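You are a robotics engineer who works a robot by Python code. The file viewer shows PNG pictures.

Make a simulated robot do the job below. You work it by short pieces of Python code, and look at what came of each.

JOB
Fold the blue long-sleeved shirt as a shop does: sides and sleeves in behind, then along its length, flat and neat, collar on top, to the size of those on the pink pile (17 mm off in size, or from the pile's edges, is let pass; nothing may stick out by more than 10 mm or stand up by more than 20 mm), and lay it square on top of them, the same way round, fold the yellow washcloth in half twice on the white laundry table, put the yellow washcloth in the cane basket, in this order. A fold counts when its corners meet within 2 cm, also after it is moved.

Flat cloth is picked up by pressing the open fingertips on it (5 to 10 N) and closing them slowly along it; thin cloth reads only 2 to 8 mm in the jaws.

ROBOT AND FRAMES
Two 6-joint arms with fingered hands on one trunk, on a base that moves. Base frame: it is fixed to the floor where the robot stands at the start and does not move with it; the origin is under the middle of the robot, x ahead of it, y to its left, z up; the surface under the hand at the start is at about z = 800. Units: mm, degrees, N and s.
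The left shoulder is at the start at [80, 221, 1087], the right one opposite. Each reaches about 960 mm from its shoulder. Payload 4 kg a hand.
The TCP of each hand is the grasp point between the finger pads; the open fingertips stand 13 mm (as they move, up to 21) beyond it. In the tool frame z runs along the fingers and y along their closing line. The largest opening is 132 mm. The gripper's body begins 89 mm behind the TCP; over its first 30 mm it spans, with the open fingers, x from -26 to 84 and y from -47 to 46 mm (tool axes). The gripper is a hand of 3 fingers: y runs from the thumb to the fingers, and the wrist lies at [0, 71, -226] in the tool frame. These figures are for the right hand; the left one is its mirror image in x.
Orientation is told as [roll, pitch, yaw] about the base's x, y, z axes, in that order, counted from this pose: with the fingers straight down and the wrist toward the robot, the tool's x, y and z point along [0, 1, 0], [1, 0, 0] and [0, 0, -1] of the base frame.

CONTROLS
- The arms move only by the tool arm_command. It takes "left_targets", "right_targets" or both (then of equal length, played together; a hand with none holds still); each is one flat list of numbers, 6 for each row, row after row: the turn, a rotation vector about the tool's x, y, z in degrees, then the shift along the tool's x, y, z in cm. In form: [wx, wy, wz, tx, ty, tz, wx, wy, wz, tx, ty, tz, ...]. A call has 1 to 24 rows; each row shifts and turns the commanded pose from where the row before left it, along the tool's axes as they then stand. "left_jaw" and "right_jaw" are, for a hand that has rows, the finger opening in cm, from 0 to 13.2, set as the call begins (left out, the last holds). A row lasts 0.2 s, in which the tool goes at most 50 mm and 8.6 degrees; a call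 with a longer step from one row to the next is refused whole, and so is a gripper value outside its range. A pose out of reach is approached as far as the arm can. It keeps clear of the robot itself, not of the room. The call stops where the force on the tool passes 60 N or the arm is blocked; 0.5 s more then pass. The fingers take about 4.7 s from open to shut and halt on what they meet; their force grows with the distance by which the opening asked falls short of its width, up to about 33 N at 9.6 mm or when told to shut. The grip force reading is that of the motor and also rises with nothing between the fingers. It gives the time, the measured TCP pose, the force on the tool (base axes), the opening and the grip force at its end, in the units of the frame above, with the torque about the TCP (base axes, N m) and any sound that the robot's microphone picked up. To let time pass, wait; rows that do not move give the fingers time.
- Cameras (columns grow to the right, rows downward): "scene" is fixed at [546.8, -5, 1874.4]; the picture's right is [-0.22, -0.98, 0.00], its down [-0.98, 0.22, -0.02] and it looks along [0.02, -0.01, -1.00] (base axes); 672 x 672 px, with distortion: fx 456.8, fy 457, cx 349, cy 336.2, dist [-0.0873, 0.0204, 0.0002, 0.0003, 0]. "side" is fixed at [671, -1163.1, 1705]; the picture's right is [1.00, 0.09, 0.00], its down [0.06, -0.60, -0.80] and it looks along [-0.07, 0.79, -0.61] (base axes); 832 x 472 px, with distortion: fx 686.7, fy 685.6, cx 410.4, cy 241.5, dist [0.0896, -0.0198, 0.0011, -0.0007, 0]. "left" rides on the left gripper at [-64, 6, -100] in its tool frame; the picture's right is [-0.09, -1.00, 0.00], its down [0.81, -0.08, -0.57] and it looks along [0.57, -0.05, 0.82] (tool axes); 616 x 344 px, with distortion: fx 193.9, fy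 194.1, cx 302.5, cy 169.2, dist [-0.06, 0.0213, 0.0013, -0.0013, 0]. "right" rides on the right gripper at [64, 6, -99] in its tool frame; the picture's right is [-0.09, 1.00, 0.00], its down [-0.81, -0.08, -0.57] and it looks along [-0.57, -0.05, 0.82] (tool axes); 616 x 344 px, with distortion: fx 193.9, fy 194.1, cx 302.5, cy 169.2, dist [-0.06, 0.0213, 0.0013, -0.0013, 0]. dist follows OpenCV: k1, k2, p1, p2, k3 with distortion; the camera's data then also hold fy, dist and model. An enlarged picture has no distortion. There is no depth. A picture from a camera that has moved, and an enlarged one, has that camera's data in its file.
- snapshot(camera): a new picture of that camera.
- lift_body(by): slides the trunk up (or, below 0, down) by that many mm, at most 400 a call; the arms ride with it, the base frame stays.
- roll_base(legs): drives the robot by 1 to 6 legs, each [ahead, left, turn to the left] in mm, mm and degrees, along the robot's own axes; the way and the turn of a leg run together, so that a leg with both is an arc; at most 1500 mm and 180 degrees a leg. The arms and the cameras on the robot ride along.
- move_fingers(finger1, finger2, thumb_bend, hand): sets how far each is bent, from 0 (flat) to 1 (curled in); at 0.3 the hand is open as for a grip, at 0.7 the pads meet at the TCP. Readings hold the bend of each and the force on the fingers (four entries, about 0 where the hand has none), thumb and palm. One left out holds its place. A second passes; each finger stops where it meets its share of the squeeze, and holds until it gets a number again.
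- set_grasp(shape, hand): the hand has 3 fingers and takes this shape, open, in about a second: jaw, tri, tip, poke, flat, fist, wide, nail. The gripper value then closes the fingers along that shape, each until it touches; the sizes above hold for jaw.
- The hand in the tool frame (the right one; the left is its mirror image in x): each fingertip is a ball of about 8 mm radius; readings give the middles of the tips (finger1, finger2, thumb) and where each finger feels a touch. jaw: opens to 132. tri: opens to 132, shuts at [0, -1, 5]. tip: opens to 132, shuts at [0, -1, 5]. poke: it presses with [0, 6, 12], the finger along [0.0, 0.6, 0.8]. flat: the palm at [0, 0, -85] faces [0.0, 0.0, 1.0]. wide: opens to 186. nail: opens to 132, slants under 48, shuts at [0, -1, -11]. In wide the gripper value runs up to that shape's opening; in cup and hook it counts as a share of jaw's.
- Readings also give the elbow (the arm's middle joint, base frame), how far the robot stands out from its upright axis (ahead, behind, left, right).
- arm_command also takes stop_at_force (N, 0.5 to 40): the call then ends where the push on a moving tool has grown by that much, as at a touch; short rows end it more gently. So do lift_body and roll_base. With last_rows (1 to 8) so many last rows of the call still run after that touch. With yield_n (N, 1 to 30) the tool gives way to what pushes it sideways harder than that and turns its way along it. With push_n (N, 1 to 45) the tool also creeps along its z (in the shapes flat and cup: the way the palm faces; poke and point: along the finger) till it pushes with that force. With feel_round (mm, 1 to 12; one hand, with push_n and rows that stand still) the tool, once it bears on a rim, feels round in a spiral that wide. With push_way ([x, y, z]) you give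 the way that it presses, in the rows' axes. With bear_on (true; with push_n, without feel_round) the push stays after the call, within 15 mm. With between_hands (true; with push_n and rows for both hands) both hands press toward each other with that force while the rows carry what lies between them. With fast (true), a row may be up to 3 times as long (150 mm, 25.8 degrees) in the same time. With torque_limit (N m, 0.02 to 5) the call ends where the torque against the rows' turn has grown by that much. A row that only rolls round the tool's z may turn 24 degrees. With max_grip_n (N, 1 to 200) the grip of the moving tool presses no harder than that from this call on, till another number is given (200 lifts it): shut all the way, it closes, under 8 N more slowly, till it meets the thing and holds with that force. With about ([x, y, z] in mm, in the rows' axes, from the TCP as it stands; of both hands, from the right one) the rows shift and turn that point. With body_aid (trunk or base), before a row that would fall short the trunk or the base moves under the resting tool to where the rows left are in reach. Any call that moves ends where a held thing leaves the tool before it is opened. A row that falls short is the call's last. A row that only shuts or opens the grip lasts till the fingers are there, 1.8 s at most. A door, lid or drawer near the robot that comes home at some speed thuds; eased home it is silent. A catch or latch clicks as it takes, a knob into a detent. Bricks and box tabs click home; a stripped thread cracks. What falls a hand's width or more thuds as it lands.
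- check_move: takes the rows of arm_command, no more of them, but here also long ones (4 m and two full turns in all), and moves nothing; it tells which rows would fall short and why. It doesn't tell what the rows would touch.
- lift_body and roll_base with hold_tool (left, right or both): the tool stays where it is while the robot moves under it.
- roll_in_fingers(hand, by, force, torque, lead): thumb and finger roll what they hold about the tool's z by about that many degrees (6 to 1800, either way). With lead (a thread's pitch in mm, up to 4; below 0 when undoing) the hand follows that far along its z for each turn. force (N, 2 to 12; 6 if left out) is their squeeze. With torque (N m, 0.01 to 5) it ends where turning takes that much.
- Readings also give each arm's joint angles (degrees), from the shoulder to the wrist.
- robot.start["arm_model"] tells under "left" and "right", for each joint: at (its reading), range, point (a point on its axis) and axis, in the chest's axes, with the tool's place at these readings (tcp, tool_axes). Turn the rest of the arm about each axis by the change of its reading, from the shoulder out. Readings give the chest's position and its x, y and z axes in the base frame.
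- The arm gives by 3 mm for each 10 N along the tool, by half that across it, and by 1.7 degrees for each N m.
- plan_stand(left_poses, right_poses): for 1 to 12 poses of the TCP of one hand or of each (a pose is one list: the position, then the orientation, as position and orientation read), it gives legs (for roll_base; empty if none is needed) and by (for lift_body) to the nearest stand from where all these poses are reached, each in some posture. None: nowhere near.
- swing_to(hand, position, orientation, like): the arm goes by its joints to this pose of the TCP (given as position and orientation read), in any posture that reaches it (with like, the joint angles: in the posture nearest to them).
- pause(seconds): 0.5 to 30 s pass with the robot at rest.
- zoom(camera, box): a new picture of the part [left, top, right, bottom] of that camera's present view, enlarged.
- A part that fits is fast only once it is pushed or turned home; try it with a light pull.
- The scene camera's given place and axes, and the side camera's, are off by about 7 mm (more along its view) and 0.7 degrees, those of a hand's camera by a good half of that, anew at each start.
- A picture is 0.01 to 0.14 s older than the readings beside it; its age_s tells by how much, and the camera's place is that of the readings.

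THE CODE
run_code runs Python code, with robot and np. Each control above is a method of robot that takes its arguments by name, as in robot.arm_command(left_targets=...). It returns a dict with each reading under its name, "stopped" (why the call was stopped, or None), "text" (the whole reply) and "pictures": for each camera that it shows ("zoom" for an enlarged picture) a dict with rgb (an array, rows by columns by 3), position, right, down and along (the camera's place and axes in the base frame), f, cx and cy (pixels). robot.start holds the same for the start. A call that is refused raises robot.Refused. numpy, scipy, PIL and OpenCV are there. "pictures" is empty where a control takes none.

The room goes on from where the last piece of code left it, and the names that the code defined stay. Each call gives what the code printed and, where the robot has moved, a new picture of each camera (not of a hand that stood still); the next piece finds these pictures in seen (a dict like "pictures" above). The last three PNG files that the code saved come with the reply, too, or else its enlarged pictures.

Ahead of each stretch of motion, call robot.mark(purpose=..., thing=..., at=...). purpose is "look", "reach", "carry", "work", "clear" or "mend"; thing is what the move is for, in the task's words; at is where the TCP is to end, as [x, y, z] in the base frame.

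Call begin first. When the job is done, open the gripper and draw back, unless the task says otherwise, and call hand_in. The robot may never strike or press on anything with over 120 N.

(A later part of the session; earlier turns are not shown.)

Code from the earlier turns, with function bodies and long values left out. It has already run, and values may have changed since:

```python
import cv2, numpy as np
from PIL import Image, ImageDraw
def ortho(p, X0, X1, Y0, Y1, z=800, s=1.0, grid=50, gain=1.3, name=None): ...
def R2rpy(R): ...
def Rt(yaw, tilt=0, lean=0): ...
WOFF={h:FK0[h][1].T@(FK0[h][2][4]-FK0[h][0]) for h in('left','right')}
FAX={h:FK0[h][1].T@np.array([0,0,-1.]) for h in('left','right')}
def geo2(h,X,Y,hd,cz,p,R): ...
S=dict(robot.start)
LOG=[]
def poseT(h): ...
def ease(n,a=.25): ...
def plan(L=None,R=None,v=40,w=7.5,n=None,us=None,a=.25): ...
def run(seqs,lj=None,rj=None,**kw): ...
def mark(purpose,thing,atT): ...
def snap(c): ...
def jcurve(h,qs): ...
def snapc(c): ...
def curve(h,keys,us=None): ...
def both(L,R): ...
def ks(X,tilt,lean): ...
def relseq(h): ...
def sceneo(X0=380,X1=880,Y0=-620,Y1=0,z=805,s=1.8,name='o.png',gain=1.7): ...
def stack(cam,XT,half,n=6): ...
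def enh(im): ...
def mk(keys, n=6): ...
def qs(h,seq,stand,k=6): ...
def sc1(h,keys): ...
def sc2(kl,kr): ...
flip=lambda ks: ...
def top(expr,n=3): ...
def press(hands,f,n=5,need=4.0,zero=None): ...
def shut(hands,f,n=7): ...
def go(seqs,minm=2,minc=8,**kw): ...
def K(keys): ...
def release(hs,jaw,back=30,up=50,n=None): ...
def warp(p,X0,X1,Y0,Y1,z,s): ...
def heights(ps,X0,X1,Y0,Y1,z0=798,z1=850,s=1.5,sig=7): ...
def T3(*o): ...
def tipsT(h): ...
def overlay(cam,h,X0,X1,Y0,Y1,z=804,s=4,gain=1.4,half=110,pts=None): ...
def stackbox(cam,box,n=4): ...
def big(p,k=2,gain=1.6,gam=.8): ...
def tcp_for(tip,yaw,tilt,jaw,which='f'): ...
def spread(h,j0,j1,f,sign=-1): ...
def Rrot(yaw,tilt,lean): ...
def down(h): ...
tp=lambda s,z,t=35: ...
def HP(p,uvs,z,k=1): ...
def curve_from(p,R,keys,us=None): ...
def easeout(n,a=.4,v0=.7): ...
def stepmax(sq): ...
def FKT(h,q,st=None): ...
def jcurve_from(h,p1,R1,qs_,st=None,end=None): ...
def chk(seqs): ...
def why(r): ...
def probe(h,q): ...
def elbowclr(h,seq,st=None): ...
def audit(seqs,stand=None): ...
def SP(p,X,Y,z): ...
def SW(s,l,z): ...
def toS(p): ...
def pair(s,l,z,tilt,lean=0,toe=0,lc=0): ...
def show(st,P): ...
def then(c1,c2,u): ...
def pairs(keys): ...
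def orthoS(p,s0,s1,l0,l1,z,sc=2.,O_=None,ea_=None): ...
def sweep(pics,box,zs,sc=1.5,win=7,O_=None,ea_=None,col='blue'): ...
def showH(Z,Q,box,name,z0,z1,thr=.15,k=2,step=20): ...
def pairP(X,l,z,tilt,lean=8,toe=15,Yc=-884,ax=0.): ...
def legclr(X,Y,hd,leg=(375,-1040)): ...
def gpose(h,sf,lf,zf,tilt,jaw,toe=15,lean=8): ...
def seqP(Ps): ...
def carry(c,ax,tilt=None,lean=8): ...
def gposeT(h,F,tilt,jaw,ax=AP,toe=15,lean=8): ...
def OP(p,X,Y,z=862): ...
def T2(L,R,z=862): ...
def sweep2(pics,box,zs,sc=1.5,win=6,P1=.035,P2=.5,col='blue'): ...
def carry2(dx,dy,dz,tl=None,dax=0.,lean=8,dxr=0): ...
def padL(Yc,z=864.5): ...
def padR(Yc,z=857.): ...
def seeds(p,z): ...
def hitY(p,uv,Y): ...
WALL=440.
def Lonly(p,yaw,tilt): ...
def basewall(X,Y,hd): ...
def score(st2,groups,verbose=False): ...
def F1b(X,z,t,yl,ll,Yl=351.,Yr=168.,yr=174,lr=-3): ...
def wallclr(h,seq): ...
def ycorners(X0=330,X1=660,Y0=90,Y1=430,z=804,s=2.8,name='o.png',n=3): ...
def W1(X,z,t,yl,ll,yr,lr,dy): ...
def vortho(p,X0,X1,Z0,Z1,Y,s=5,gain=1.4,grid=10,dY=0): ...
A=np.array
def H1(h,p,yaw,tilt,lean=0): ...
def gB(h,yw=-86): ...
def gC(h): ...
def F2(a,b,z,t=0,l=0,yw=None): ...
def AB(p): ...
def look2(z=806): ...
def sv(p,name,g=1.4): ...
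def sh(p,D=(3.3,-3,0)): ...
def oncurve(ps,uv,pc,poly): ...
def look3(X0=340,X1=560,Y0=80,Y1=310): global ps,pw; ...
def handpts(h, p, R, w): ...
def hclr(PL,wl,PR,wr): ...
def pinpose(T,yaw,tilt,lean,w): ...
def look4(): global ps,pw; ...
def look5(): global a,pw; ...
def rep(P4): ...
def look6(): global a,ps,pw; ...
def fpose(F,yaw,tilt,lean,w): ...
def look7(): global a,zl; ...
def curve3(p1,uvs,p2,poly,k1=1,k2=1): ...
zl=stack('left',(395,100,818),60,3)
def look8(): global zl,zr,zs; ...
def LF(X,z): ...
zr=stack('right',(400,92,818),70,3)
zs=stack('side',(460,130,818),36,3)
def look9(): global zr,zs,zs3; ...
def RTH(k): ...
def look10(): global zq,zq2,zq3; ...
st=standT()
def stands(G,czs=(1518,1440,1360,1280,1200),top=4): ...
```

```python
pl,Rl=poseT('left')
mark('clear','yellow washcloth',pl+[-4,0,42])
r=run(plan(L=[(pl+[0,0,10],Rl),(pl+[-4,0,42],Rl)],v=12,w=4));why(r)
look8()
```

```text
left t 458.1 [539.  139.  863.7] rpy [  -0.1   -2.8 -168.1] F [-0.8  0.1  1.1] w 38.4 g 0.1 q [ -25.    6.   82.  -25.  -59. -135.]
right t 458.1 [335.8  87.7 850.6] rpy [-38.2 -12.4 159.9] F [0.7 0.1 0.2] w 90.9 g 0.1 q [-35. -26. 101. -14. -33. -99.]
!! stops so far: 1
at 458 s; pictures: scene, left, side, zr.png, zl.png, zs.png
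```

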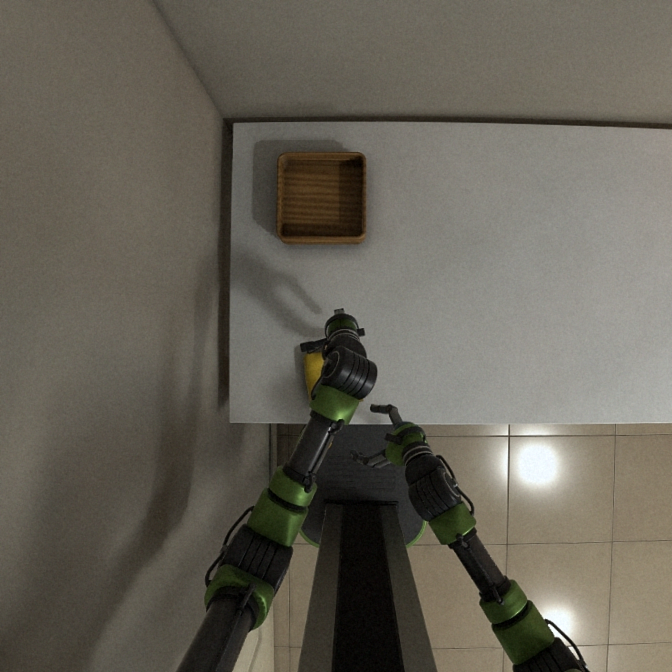

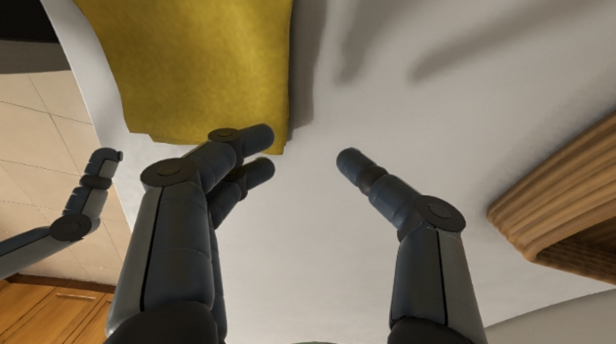

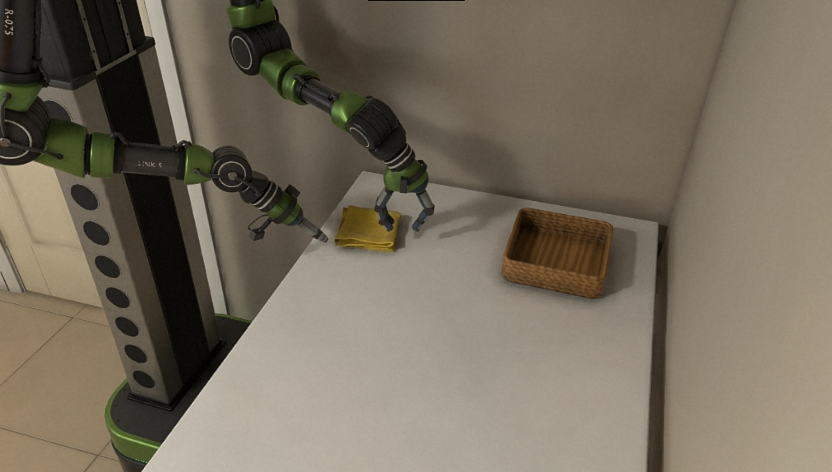

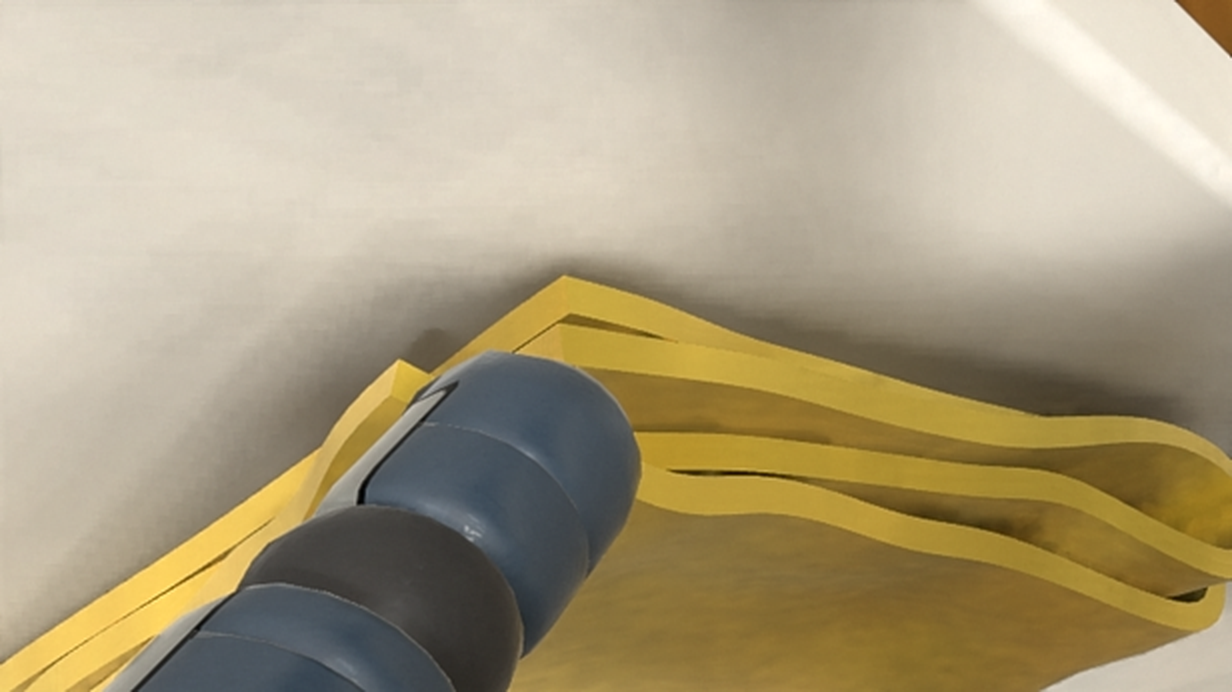

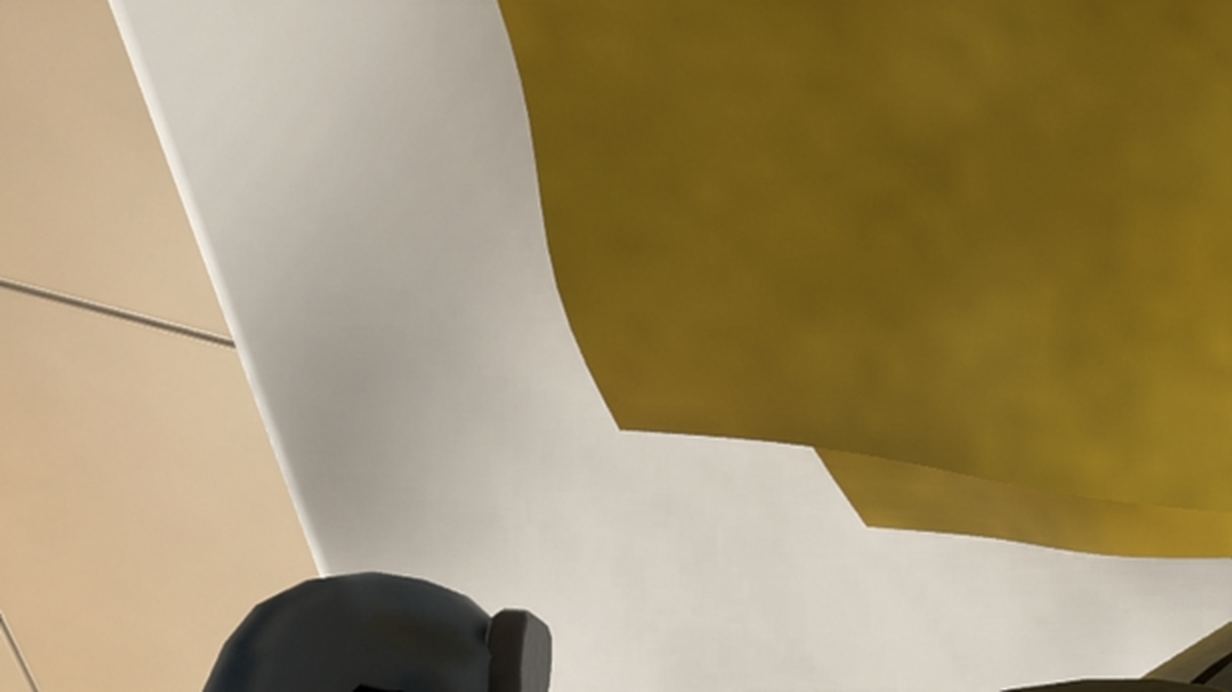

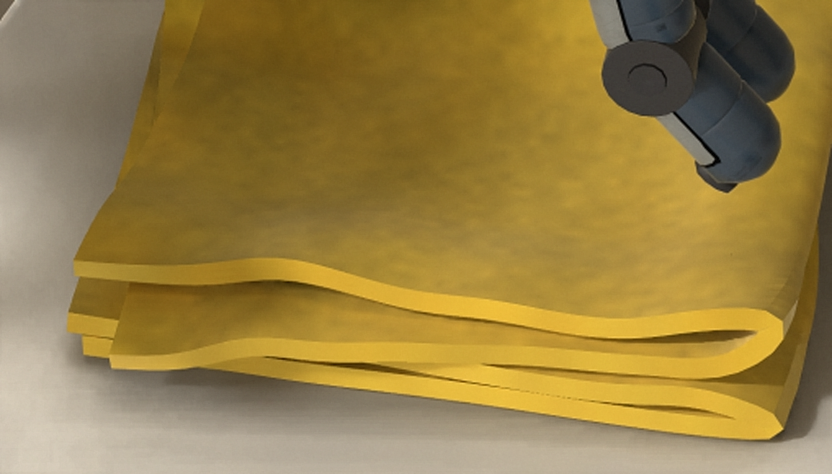

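```python
print('top',T3((zl,(310,215)),(sh(zs),(74,260))),'inner',T3((zl,(433.5,263)),(sh(zs),(110,354))),T3((zl,(433.5,263)),(zr,(195,198))))
FP=A([426.3,155.1,823.])
Lh=fpose(FP+[0,0,40],10,5,0,44)
Lk=[(A([500,145,885.]),Rt(135,3,0)),(A([445,150,888.]),Rt(70,4,0)),Lh]
qR=[15,-10,104,-10,-52,-105]
sq=plan(L=Lk,R=jcurve('right',[[-22,-24,106,-12,-38,-102],qR]),v=40,w=8)
print(len(sq['left']));audit(sq);qs('left',sq['left'],st,3);qs('right',sq['right'],st,4);print(wallclr('left',sq['left']))
print(min(hclr(a_,44,b_,90)[0] for a_,b_ in zip(sq['left'],sq['right'])))
print([round(min((handpts('right',*b_,90)[0][:,2]-handpts('right',*b_,90)[1]))) for b_ in sq['right'][::3]])
print([ (handpts('right',*b_,90)[0][0]).round().tolist() for b_ in sq['right'][::3]])
```

```text
top (array([400.3,  95.9, 823. ]), np.float64(1.1)) inner (array([411.4,  84.9, 812.6]), np.float64(1.1)) (array([412. ,  85.7, 814.6]), np.float64(0.6))
31
rows 31 left m-2(wrist@30) right m30(sing@0) clr 96
   elbow-column {'left': 197, 'right': 131}
    [-25, 6, 81, -25, -58, -135]    [-24, 4, 84, -20, -56, -145]    [-22, 1, 88, -7, -53, -168]    [-19, -1, 92, 12, -56, 160]    [-16, -2, 94, 27, -65, 132]    [-15, -2, 94, 34, -78, 110]    [-15, -2, 94, 36, -92, 91]    [-17, -1, 93, 34, -104, 72]    [-20, -1, 91, 28, -113, 54]    [-22, -1, 90, 23, -116, 42]    [-22, -1, 90, 21, -117, 38]
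    [-34, -26, 101, -14, -33, -99]    [-31, -26, 103, -13, -34, -100]    [-24, -24, 106, -12, -37, -102]    [-15, -22, 106, -12, -41, -103]    [-7, -19, 106, -11, -44, -104]    [2, -16, 105, -11, -47, -104]    [10, -12, 105, -10, -50, -105]    [14, -10, 104, -10, -52, -105]
wall: arm 85 cam 212 knuckle 220
65.4
[827, 836, 854, 867, 871, 877, 885, 895, 906, 913, 915]
[[386.0, 72.0, 836.0], [399.0, 64.0, 845.0], [426.0, 47.0, 863.0], [457.0, 14.0, 876.0], [481.0, -24.0, 880.0], [504.0, -65.0, 886.0], [525.0, -110.0, 894.0], [544.0, -159.0, 904.0], [558.0, -209.0, 915.0], [565.0, -242.0, 922.0], [567.0, -254.0, 924.0]]
at 458 s; pictures: none, as the robot has not moved
```

```python
Lh=fpose(FP+[0,0,28],10,13,0,90)
Lk=[(A([505,146,880.]),Rt(250,4,0)),(A([440,148,878.]),Rt(315,14,0)),Lh]
sq=plan(L=Lk,R=jcurve('right',[[-20,-24,106,-12,-38,-102],qR]),v=40,w=8)
print(len(sq['left']));audit(sq);qs('left',sq['left'],st,3);print(wallclr('left',sq['left']))
print(min(hclr(a_,90,b_,90)[0] for a_,b_ in zip(sq['left'],sq['right'])))
print([round(min((handpts('left',*b_,90)[0][:,2]-handpts('left',*b_,90)[1]))) for b_ in sq['left'][::2]])
print([ (handpts('left',*b_,90)[0][0]).round().tolist() for b_ in sq['left'][::3]])
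for k in [fpose(FP,10,13,0,90),fpose([390,120,822],5,18,0,90),fpose([352,85,822],0,24,0,90),fpose([352,85,822],0,38,0,45),fpose([352,85,822],0,38,0,10)]:
    score(st,[{'left':k}],True);print(handpts('left',*k,90)[0][0].round())
```

```text
30
rows 30 left m-2(wrist@20) right m30(sing@0) clr 106
   elbow-column {'left': 176, 'right': 129}
    [-25, 6, 81, -26, -58, -134]    [-26, 6, 81, -29, -63, -126]    [-27, 7, 82, -34, -74, -109]    [-28, 8, 81, -36, -89, -89]    [-28, 8, 82, -32, -102, -70]    [-26, 5, 86, -23, -111, -48]    [-25, 1, 91, -11, -116, -24]    [-26, -3, 93, 1, -117, 3]    [-27, -6, 94, 12, -112, 26]    [-28, -8, 94, 16, -108, 38]
wall: arm 78 cam 213 knuckle 218
59.4
[848, 850, 853, 858, 862, 863, 861, 858, 855, 853, 849, 840, 830, 823, 819]
[[591.0, 151.0, 857.0], [586.0, 159.0, 860.0], [569.0, 176.0, 867.0], [537.0, 193.0, 872.0], [497.0, 200.0, 870.0], [452.0, 197.0, 866.0], [408.0, 186.0, 862.0], [369.0, 168.0, 854.0], [340.0, 150.0, 839.0], [326.0, 139.0, 830.0]]
   left [374.3 145.9 815.9] m12 wall82 elb89 [ -28.   -7.   88.   17. -102.   39.]
[323. 137. 800.]
   left [338.2 115.5 810.4] m19 wall64 elb87 [-39. -11.  91.  15. -96.  44.]
[288. 111. 790.]
   left [301.5  85.  805. ] m26 wall44 elb98 [-52. -14.  92.  13. -88.  51.]
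[254.  85. 779.]
   left [324.9  85.  807.2] m38 wall29 elb109 [-58. -16.  92.   2. -77.  58.]
[285.  85. 771.]
   left [338.7  85.  817.9] m36 wall33 elb105 [-55. -15.  93.   2. -79.  55.]
[299.  85. 782.]
at 458 s; pictures: none, as the robot has not moved
```

```python
Lh=fpose(FP+[0,0,26],10,15,0,90)
Lk=[(A([498,146,880.]),Rt(250,9,0)),(A([428,148,874.]),Rt(315,22,0)),Lh]
sq=plan(L=Lk,R=jcurve('right',[[-20,-24,106,-12,-38,-102],qR]),v=40,w=8)
qs('left',sq['left'],st,3)
print([round(min((handpts('left',*b_,90)[0][:,2]-handpts('left',*b_,90)[1]))) for b_ in sq['left'][::2]])
print([ (handpts('left',*b_,90)[0][0]).round().tolist() for b_ in sq['left'][::3]])
mark('reach','yellow washcloth',fpose(FP,10,15,0,90)[0])
r=go(sq,lj=90);why(r)
print(tipsT('left'))
a=snapc('left');sv(a,'l.png',1.4)
ortho(a,320,540,60,260,z=817,s=4,grid=10,gain=1.4,name='o.png')
pw=ycorners(330,560,50,270,z=817,s=3.5,name='o2.png')
```

```text
[-25, 6, 81, -26, -59, -134]    [-25, 6, 82, -28, -63, -126]    [-26, 6, 82, -32, -74, -111]    [-26, 7, 83, -32, -89, -91]    [-25, 5, 86, -27, -99, -71]    [-24, 0, 91, -19, -106, -49]    [-24, -6, 97, -8, -108, -24]    [-26, -8, 97, 2, -110, 3]    [-28, -8, 95, 11, -108, 27]    [-29, -9, 94, 15, -105, 38]
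[848, 850, 853, 856, 859, 859, 856, 851, 847, 842, 838, 831, 823, 817, 814]
[[591.0, 151.0, 857.0], [585.0, 159.0, 860.0], [565.0, 176.0, 865.0], [530.0, 192.0, 868.0], [488.0, 199.0, 865.0], [441.0, 196.0, 858.0], [398.0, 184.0, 851.0], [361.0, 167.0, 844.0], [336.0, 149.0, 832.0], [326.0, 139.0, 824.0]]
rows 30 left m5(wrist@21) right m30(sing@0) clr 106
   elbow-column {'left': 174, 'right': 129}
left t 465.1 [375.5 145.2 839.9] rpy [ -0.4 -15.2  10.1] F [0.5 0.  0.2] w 90.2 g 0.1 q [ -29.   -9.   94.   16. -104.   40.]
right t 465.1 [ 545.8 -206.1  939.5] rpy [-37.5 -12.1 109.9] F [-1.2 -0.8 -1.1] w 90.9 g 0.2 q [  15.  -10.  105.  -10.  -52. -105.]
!! stops so far: 1
[[430.3 142.2 848.7]
 [424.4 166.  849.1]
 [325.7 136.1 821.9]]
at 465 s; pictures: scene, right, left, side, l.png, o.png, o2.png
```

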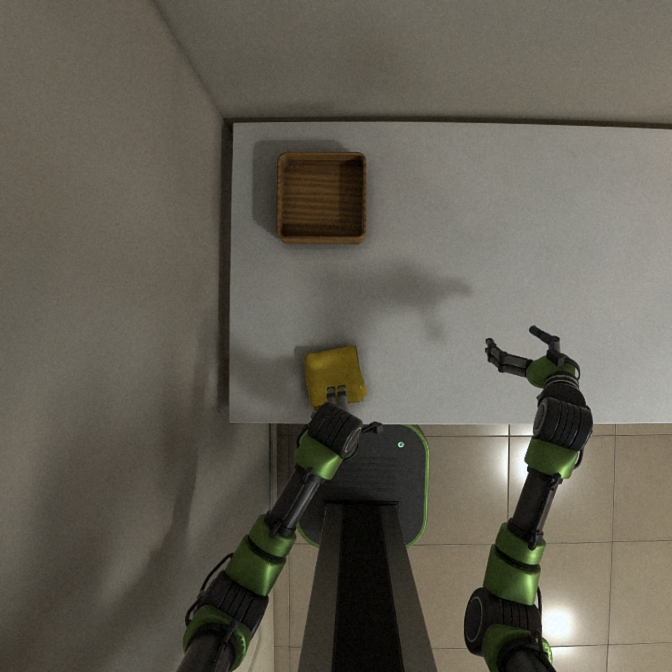

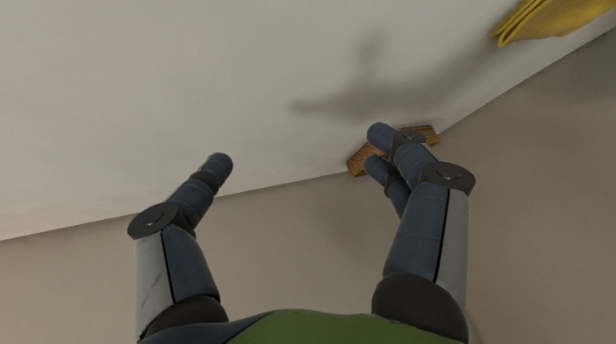

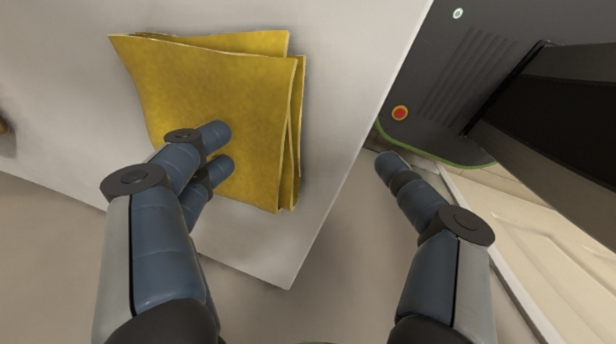

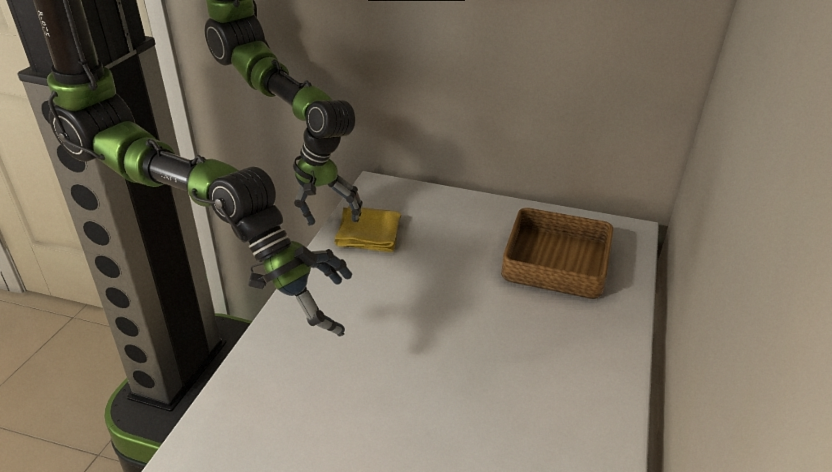

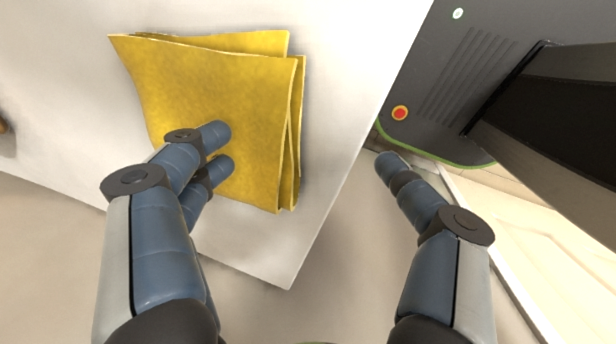

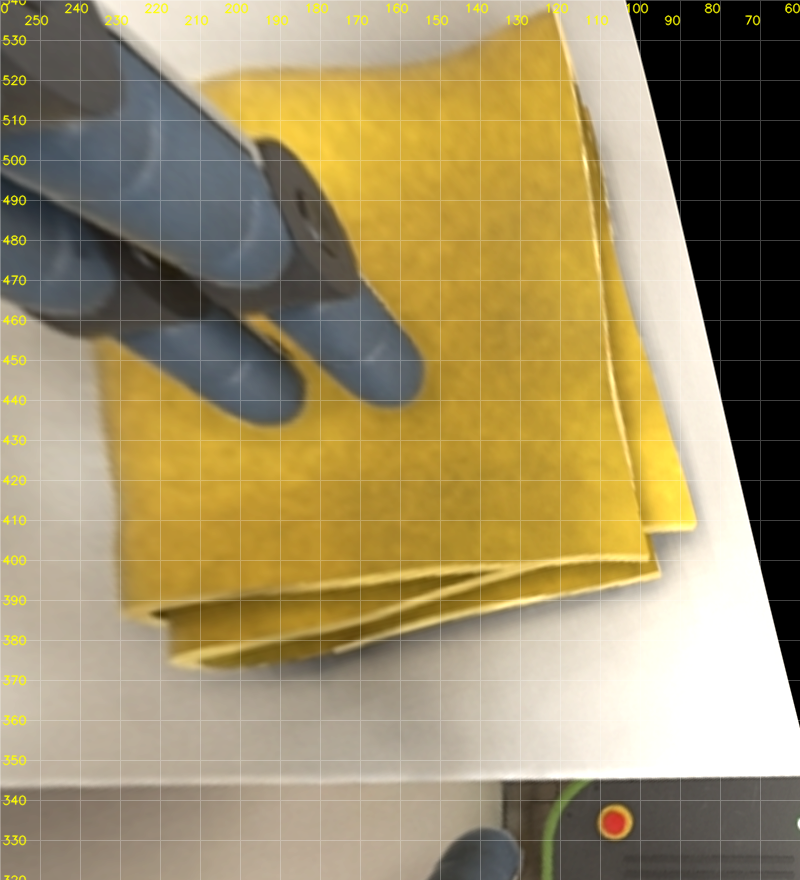

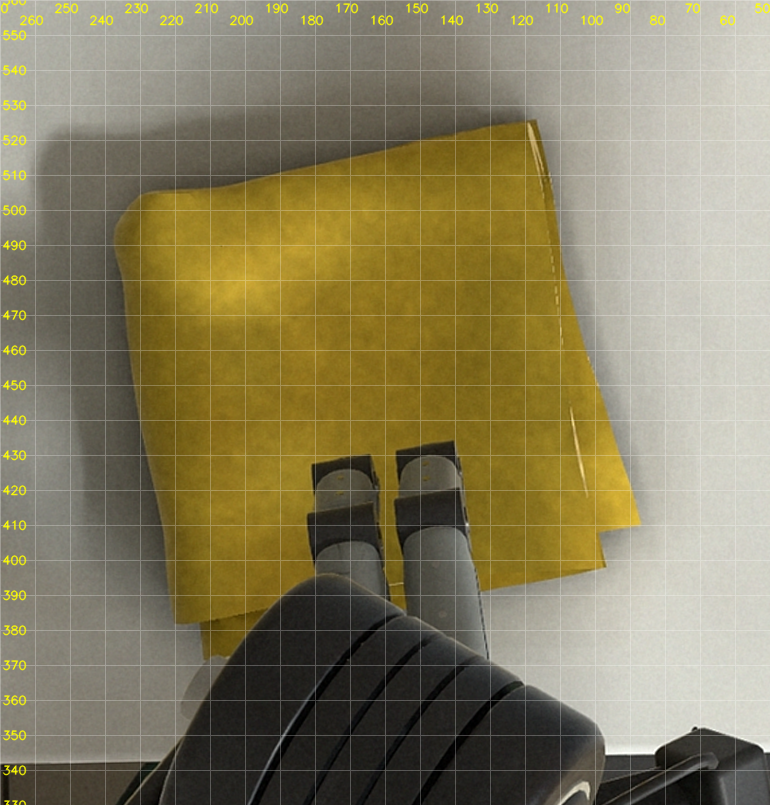

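```python
FP=A([424,153,821.5])
mark('reach','yellow washcloth',fpose(FP,10,15,0,90)[0])
f0=S['left_wrist_force']
r=run(plan(L=[fpose(FP+[0,0,9],10,15,0,90),fpose(FP,10,15,0,90)],v=8,w=4));why(r)
print(f0,tipsT('left'))
a=snapc('left');sv(a,'l.png',1.2)
zs=stack('side',(450,140,818),38,2);sv(zs,'zs.png',1.4)
```

```text
left t 466.4 [371.8 143.9 813. ] rpy [  0.3 -14.8   9.9] F [-0.5  0.6  2.7] w 90.2 g 0.1 q [ -30.   -8.   89.   16. -100.   40.]
right t 466.4 [ 546.  -206.1  939.5] rpy [-37.5 -12.1 109.9] F [-1.5 -0.8 -1.4] w 90.9 g 0.1 q [  15.  -10.  104.  -10.  -52. -105.]
!! stops so far: 1
[0.5, -0.1, 0.2] [[426.7 140.8 821.3]
 [420.7 164.6 822. ]
 [321.9 135.  795.4]]
at 466 s; pictures: scene, left, side, l.png, zs.png
```

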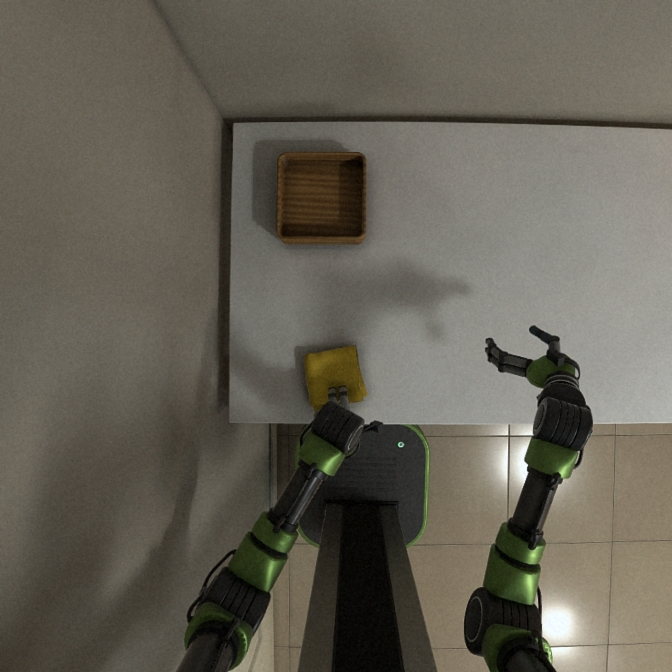

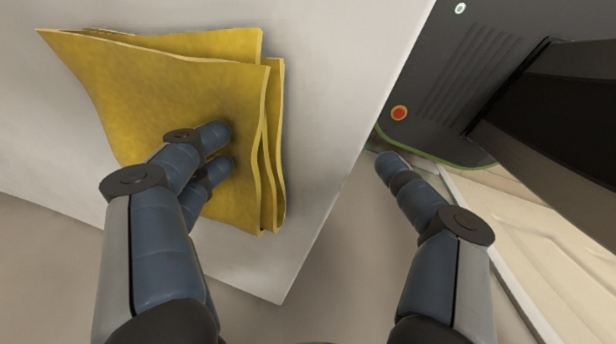

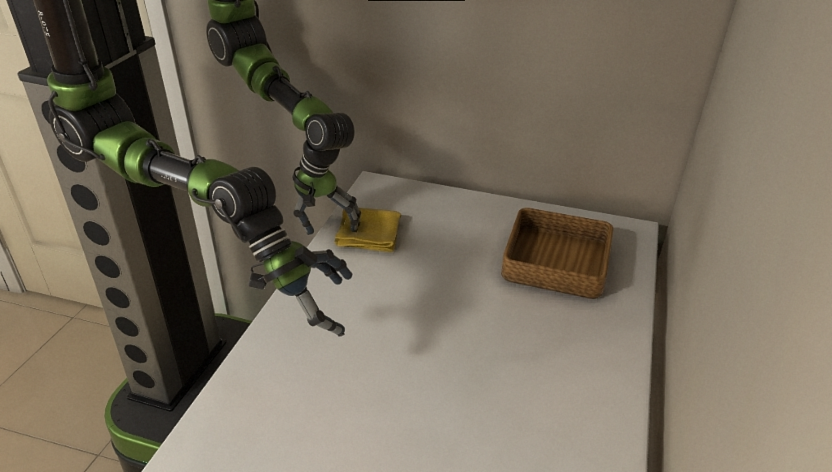

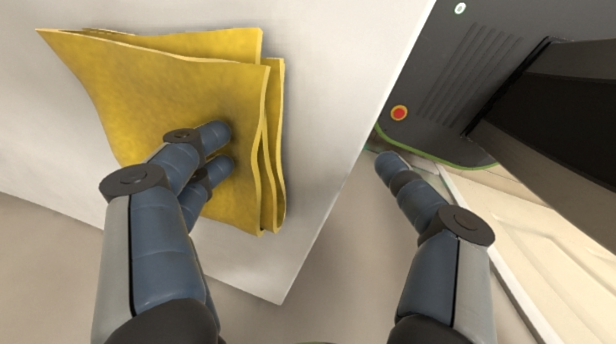

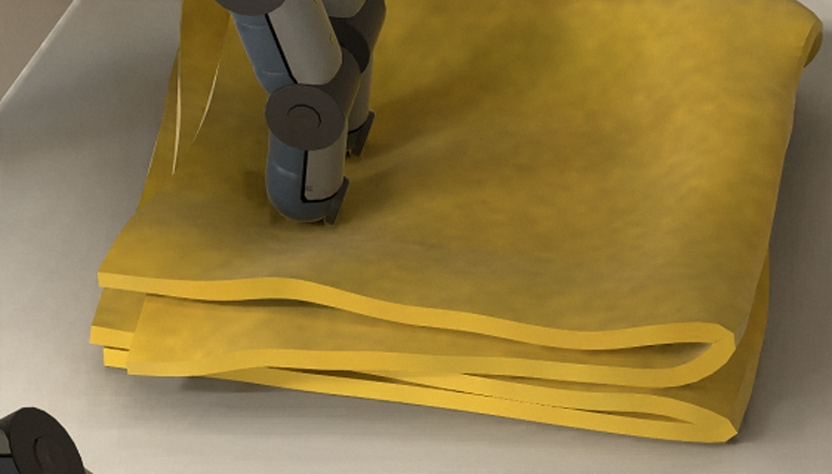

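```python
ft=A(S['left_fingertips']);fc=ft[:2].mean(0);print(fc)
def FPo(F,yaw,tilt,c=None):
    R=Rt(yaw,tilt,0);return (A(F,float)-R@(fc if c is None else c),R)
F_a=tipsT('left')[:2].mean(0);F_b=A([353,86,821.2])
sq={'left':[FPo(F_a+(F_b-F_a)*u,9.9*(1-u),14.8+(37-14.8)*u) for u in ease(14,.25)]}
mark('carry','yellow washcloth',sq['left'][-1][0])
print(wallclr('left',sq['left']));chk(sq)
r=go(sq,stop_at_force=None) if False else go(sq);why(r)
print(tipsT('left'))
a=snapc('left');sv(a,'l.png',1.2)
ortho(a,290,470,0,190,z=812,s=4,grid=10,gain=1.3,name='o.png')
zs=stack('side',(365,80,810),42,2);sv(zs,'zs.png',1.4)
```

```text
[-0.2 53.1  5.1]
wall: arm 25 cam 379 knuckle 265
every row is in reach
left fingertips at the last pose, as now bent (base frame): [[361.0, -9.0, 820.0], [366.0, 15.0, 820.0], [279.0, 23.0, 756.0]]
rows 14 left m15(wrist@0) clr 167
   elbow-column {'left': 174}
left t 469.4 [307.4  86.8 793.4] rpy [  0.  -37.2   0.2] F [1.1 0.9 2.7] w 90.2 g 0.0 q [-60. -16.  90.   2. -75.  60.]
right t 469.4 [ 546.  -206.   939.5] rpy [-37.5 -12.1 109.9] F [-1.4 -0.7 -0.7] w 90.9 g 0.0 q [  15.  -10.  104.  -10.  -52. -105.]
!! stops so far: 1
[[352.   74.1 821. ]
 [353.3  98.6 821.1]
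 [267.3  86.4 757.8]]
at 469 s; pictures: scene, left, side, l.png, o.png, zs.png
```

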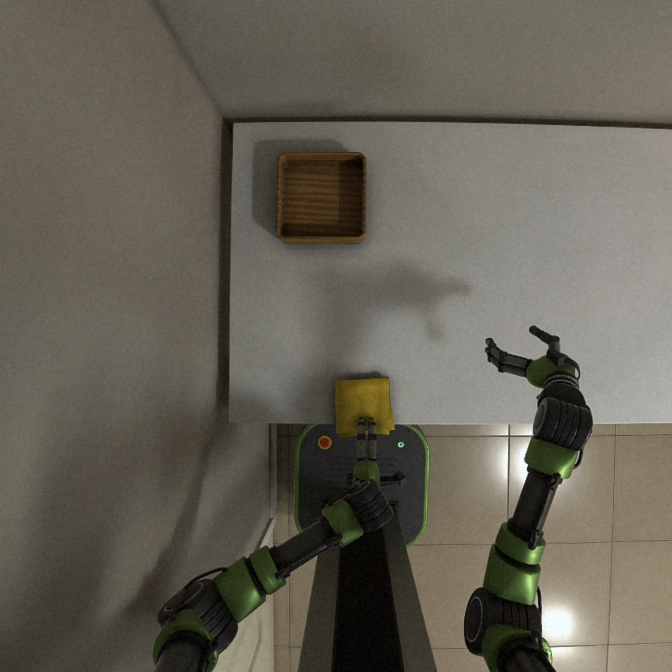

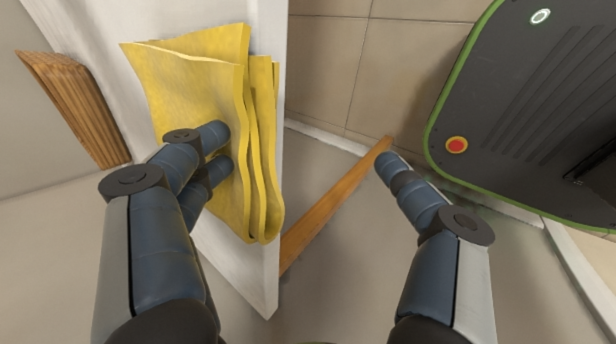

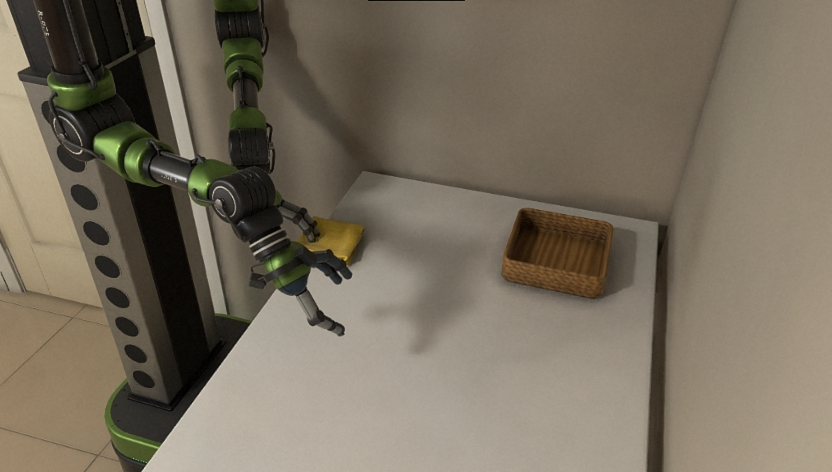

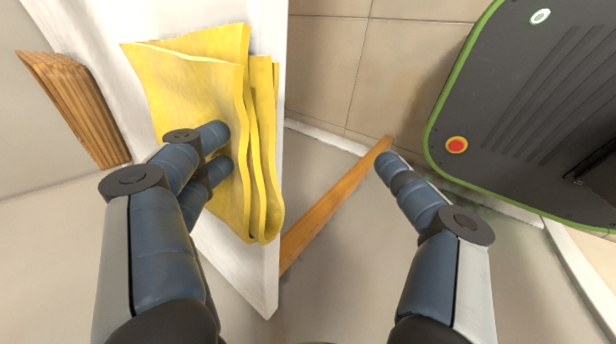

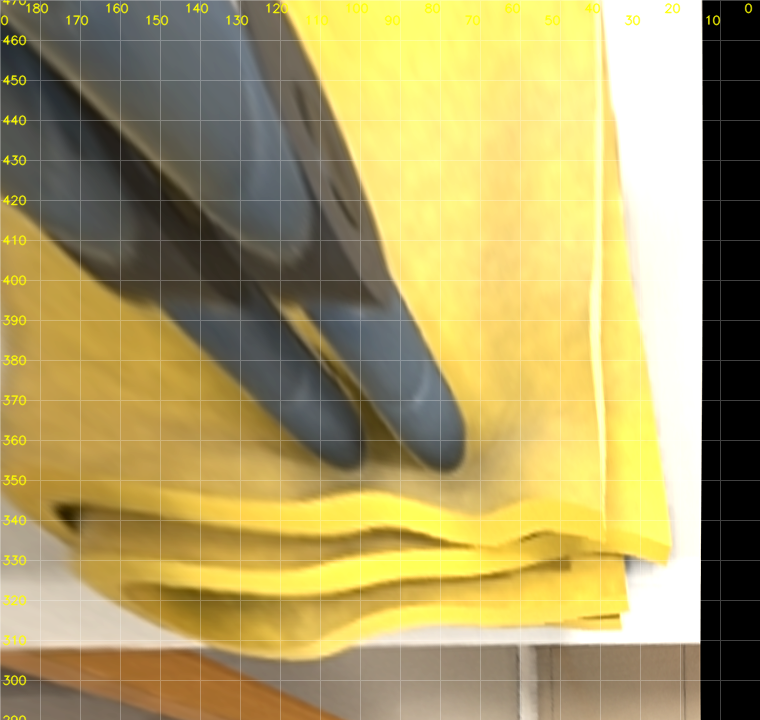

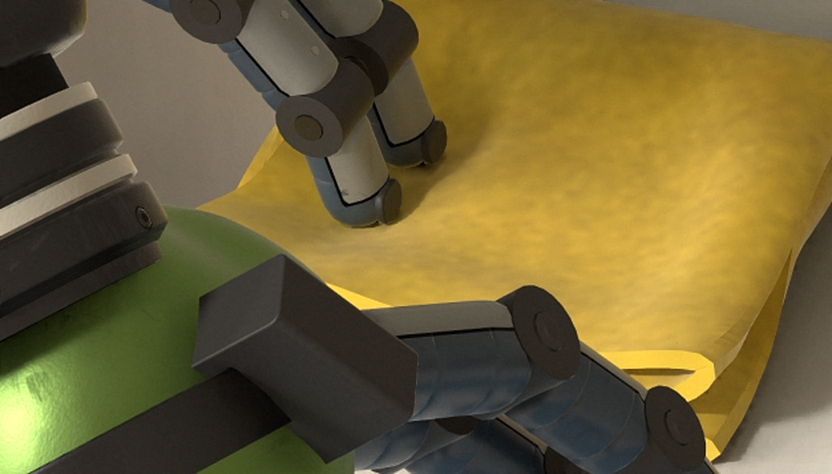

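```python
pw=stack('scene',(380,85,812),45,3);ortho(sh(pw),290,470,0,180,z=812,s=4.5,grid=10,gain=1.6,name='o.png')
def FW(F,yaw,tilt,w): return FPo(F,yaw,tilt,A([0,8+w/2,5.]))
for k,w in [(FW([352,76,821.5],0,46,30),30),(FW([352,76,821.5],0,44,45),45),(FW([352,76,821.5],0,39,8),8)]:
    score(st,[{'left':k}],True);print(handpts('left',*k,w)[0][:4].round().tolist())
for i in (97,98): print(LOG[i]['text'][:1500])
```

```text
left [332.4  76.  808.4] m44 wall27 elb113 [-63. -16.  90.  -6. -71.  65.]
[[319.0, 76.0, 788.0], [297.0, 76.0, 792.0], [272.0, 76.0, 797.0], [258.0, 76.0, 821.0]]
   left [326.6  76.  803.9] m43 wall28 elb113 [-63. -16.  89.  -4. -72.  64.]
[[307.0, 76.0, 779.0], [286.0, 76.0, 784.0], [263.0, 76.0, 793.0], [252.0, 76.0, 818.0]]
   left [339.5  76.  817.8] m36 wall38 elb104 [-57. -14.  92.   1. -79.  57.]
[[332.0, 76.0, 807.0], [308.0, 76.0, 811.0], [282.0, 76.0, 818.0], [269.0, 76.0, 841.0]]
time_s: 341.7
left_position: [484.6, 256.0, 822.6]
left_orientation: [-0.1, 0.0, -96.6]
left_wrist_force: [1.6, -0.5, 2.0]
left_moment: [0.01, 0.19, 0.12]
left_gripper_width: 36.8
left_grip_force: 0.1
left_shape: jaw
left_bend: [0.59, 0.59, 0.59]
left_finger forces: [0.1, 0.0, 0.0, 0.0, 0.0, 0.1]
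left_fingertips: [[-11.6, 25.6, 4.8], [12.1, 26.2, 5.3], [0.3, -27.1, 4.4]]
left_joint angles: [-2.1, -8.3, 0.0, 89.0, -39.4, -88.8, -77.0]
left_elbow: [157.0, 276.0, 1142.0]
right_position: [443.8, -200.3, 892.1]
right_orientation: [-25.3, -15.2, 114.4]
right_wrist_force: [0.1, -0.3, -0.2]
right_moment: [0.05, 0.04, 0.0]
right_gripper_width: 35.8
right_grip_force: 0.1
right_shape: jaw
right_bend: [0.59, 0.59, 0.59]
right_finger forces: [0.0, 0.0, 0.0, 0.1, 0.0, 0.0]
right_fingertips: [[11.1, 25.8, 4.7], [-12.0, 26.3, 5.4], [0.2, -27.2, 4.4]]
right_joint angles: [0.1, -13.9, 0.0, 104.1, -9.7, -58.2, -113.2]
right_elbow: [16.0, -145.0, 1145.0]
left joints allow a turn about the tool's z of: [80.0, -50.0]
trunk travel left (down, up): [-771.0, 69.0]
robot x, y, heading: [42.8, 75.3, -13.5]
stands out: [500.0, 290.0, 350.0, 290.0]
chest position: [44.6, 75.6, 1518.1]
chest axes: [[0.9715, -0.2372, -0.0013], [0.2372, 0.9715, -0.0001], [0.0013, -0.0003, 1.0]]
stops so far: 1
time_s: 345.5
left_position: [483.3, 238.0, 819.6]
left_orientation: [0.0, 0.0, -96.6]
left_wrist_force: [0.1, -0.4, 8.2]
left_mean force: [0.12, -0.28, 9.54]
left_moment: [-0.16, 0.05, 0.07]
left_gripper_width: 1.9
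left_grip_force: 14.6
left_shape: jaw
left_bend: [0.71, 0.71, 0.66]
left_finger forces: [0.0, 0.1, 0.0, 0.0, 0.0, 0.0]
left_fingertips: [[-11.9, 5.0, 5.0], [11.7, 4.8, 5.6], [-0.7, -14.2, 4.1]]
left_joint angles: [-5.2, -7.6, 0.0, 87.7, -38.9, -90.2, -74.3]
left_elbow: [162.0, 275.0, 1141.0]
right_position: [443.4, -200.7, 892.1]
right_orientation: [-25.3, -15.2, 114.4]
right_wrist_force: [-0.1, -0.4, 0.0]
right_mean force: [0.09, -0.19, -0.05]
right_moment: [0.07, 0.03, 0.0]
right_gripper_width: 35.8
right_grip_force: 0.0
right_shape: jaw
right_bend: [0.59, 0.59, 0.59]
right_finger forces: [0.0, 0.0, 0.1, 0.1, 0.2, 0.0]
right_fingertips: [[11.1, 25.8, 4.7], [-12.0, 26.3, 5.4], [0.2, -27.2, 4.4]]
right_joint angles: [0.1, -13.8, 0.0, 104.0, -9.7, -58.2, -113.2]
right_elbow: [17.0, -145.0, 1145.0]
left joints allow a turn about the tool's z of: [80.0, -60.0]
trunk travel left (down, up): [-771.0, 69.0]
robot x, y, heading: [42.8, 75.3, -13.5]
stands out: [500.0, 290.0, 320.0, 290.0]
chest position: [43.7, 75.1, 1518.1]
chest axes: [[0.9714, -0.2373, -0.0008], [0.2373, 0.9714, 0.0004], [0.0007, -0.0006, 1.0]]
stops so far: 1
at 469 s; pictures: o.png
```

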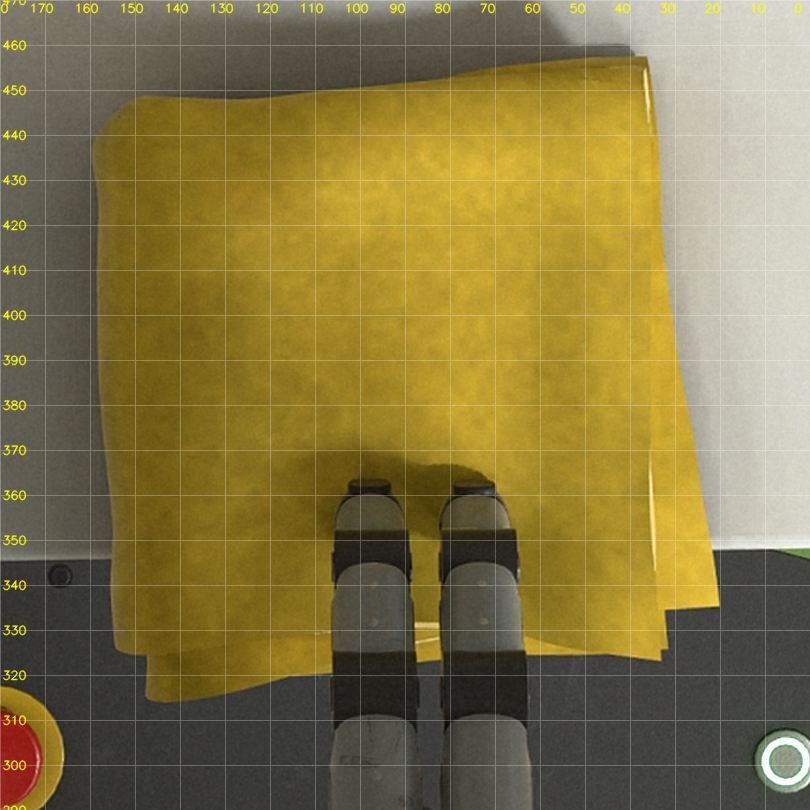

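```python
F_a=tipsT('left')[:2].mean(0);F_b=A([354,79,821.8])
n=11
sq={'left':[FW(F_a+(F_b-F_a)*min(1,i/6),0,37.2+(46-37.2)*i/n,max(32,90-5.4*i)) for i in range(1,n+1)]}
mark('reach','yellow washcloth',FW(F_b,0,39,8)[0])
print(wallclr('left',sq['left']))
r=go(sq,lj=32);why(r)
print(tipsT('left'))
a=snapc('left');Image.fromarray(np.clip(a['rgb']*1.1,0,255).astype(np.uint8)).resize((1232,688),Image.LANCZOS).save('l.png')
pw=stack('scene',(380,85,812),45,3);ortho(sh(pw),290,470,0,180,z=812,s=4.5,grid=10,gain=1.6,name='o.png')
```

```text
wall: arm 25 cam 439 knuckle 333
rows 11 left m40(wrist@0) clr 160
   elbow-column {'left': 201}
left t 472.2 [333.4  78.4 807.4] rpy [ -0.3 -45.9   0. ] F [-0.7 -0.1  2.2] w 32.6 g 0.1 q [-63. -16.  90.  -6. -71.  65.]
right t 472.2 [ 545.9 -206.1  939.6] rpy [-37.5 -12.1 109.9] F [-1.5 -0.7 -1.2] w 90.9 g 0.0 q [  15.  -10.  104.  -10.  -52. -105.]
!! stops so far: 1
[[353.5  66.8 821.3]
 [353.5  89.9 820.5]
 [320.2  78.5 787.6]]
at 472 s; pictures: scene, left, side, l.png, o.png
```

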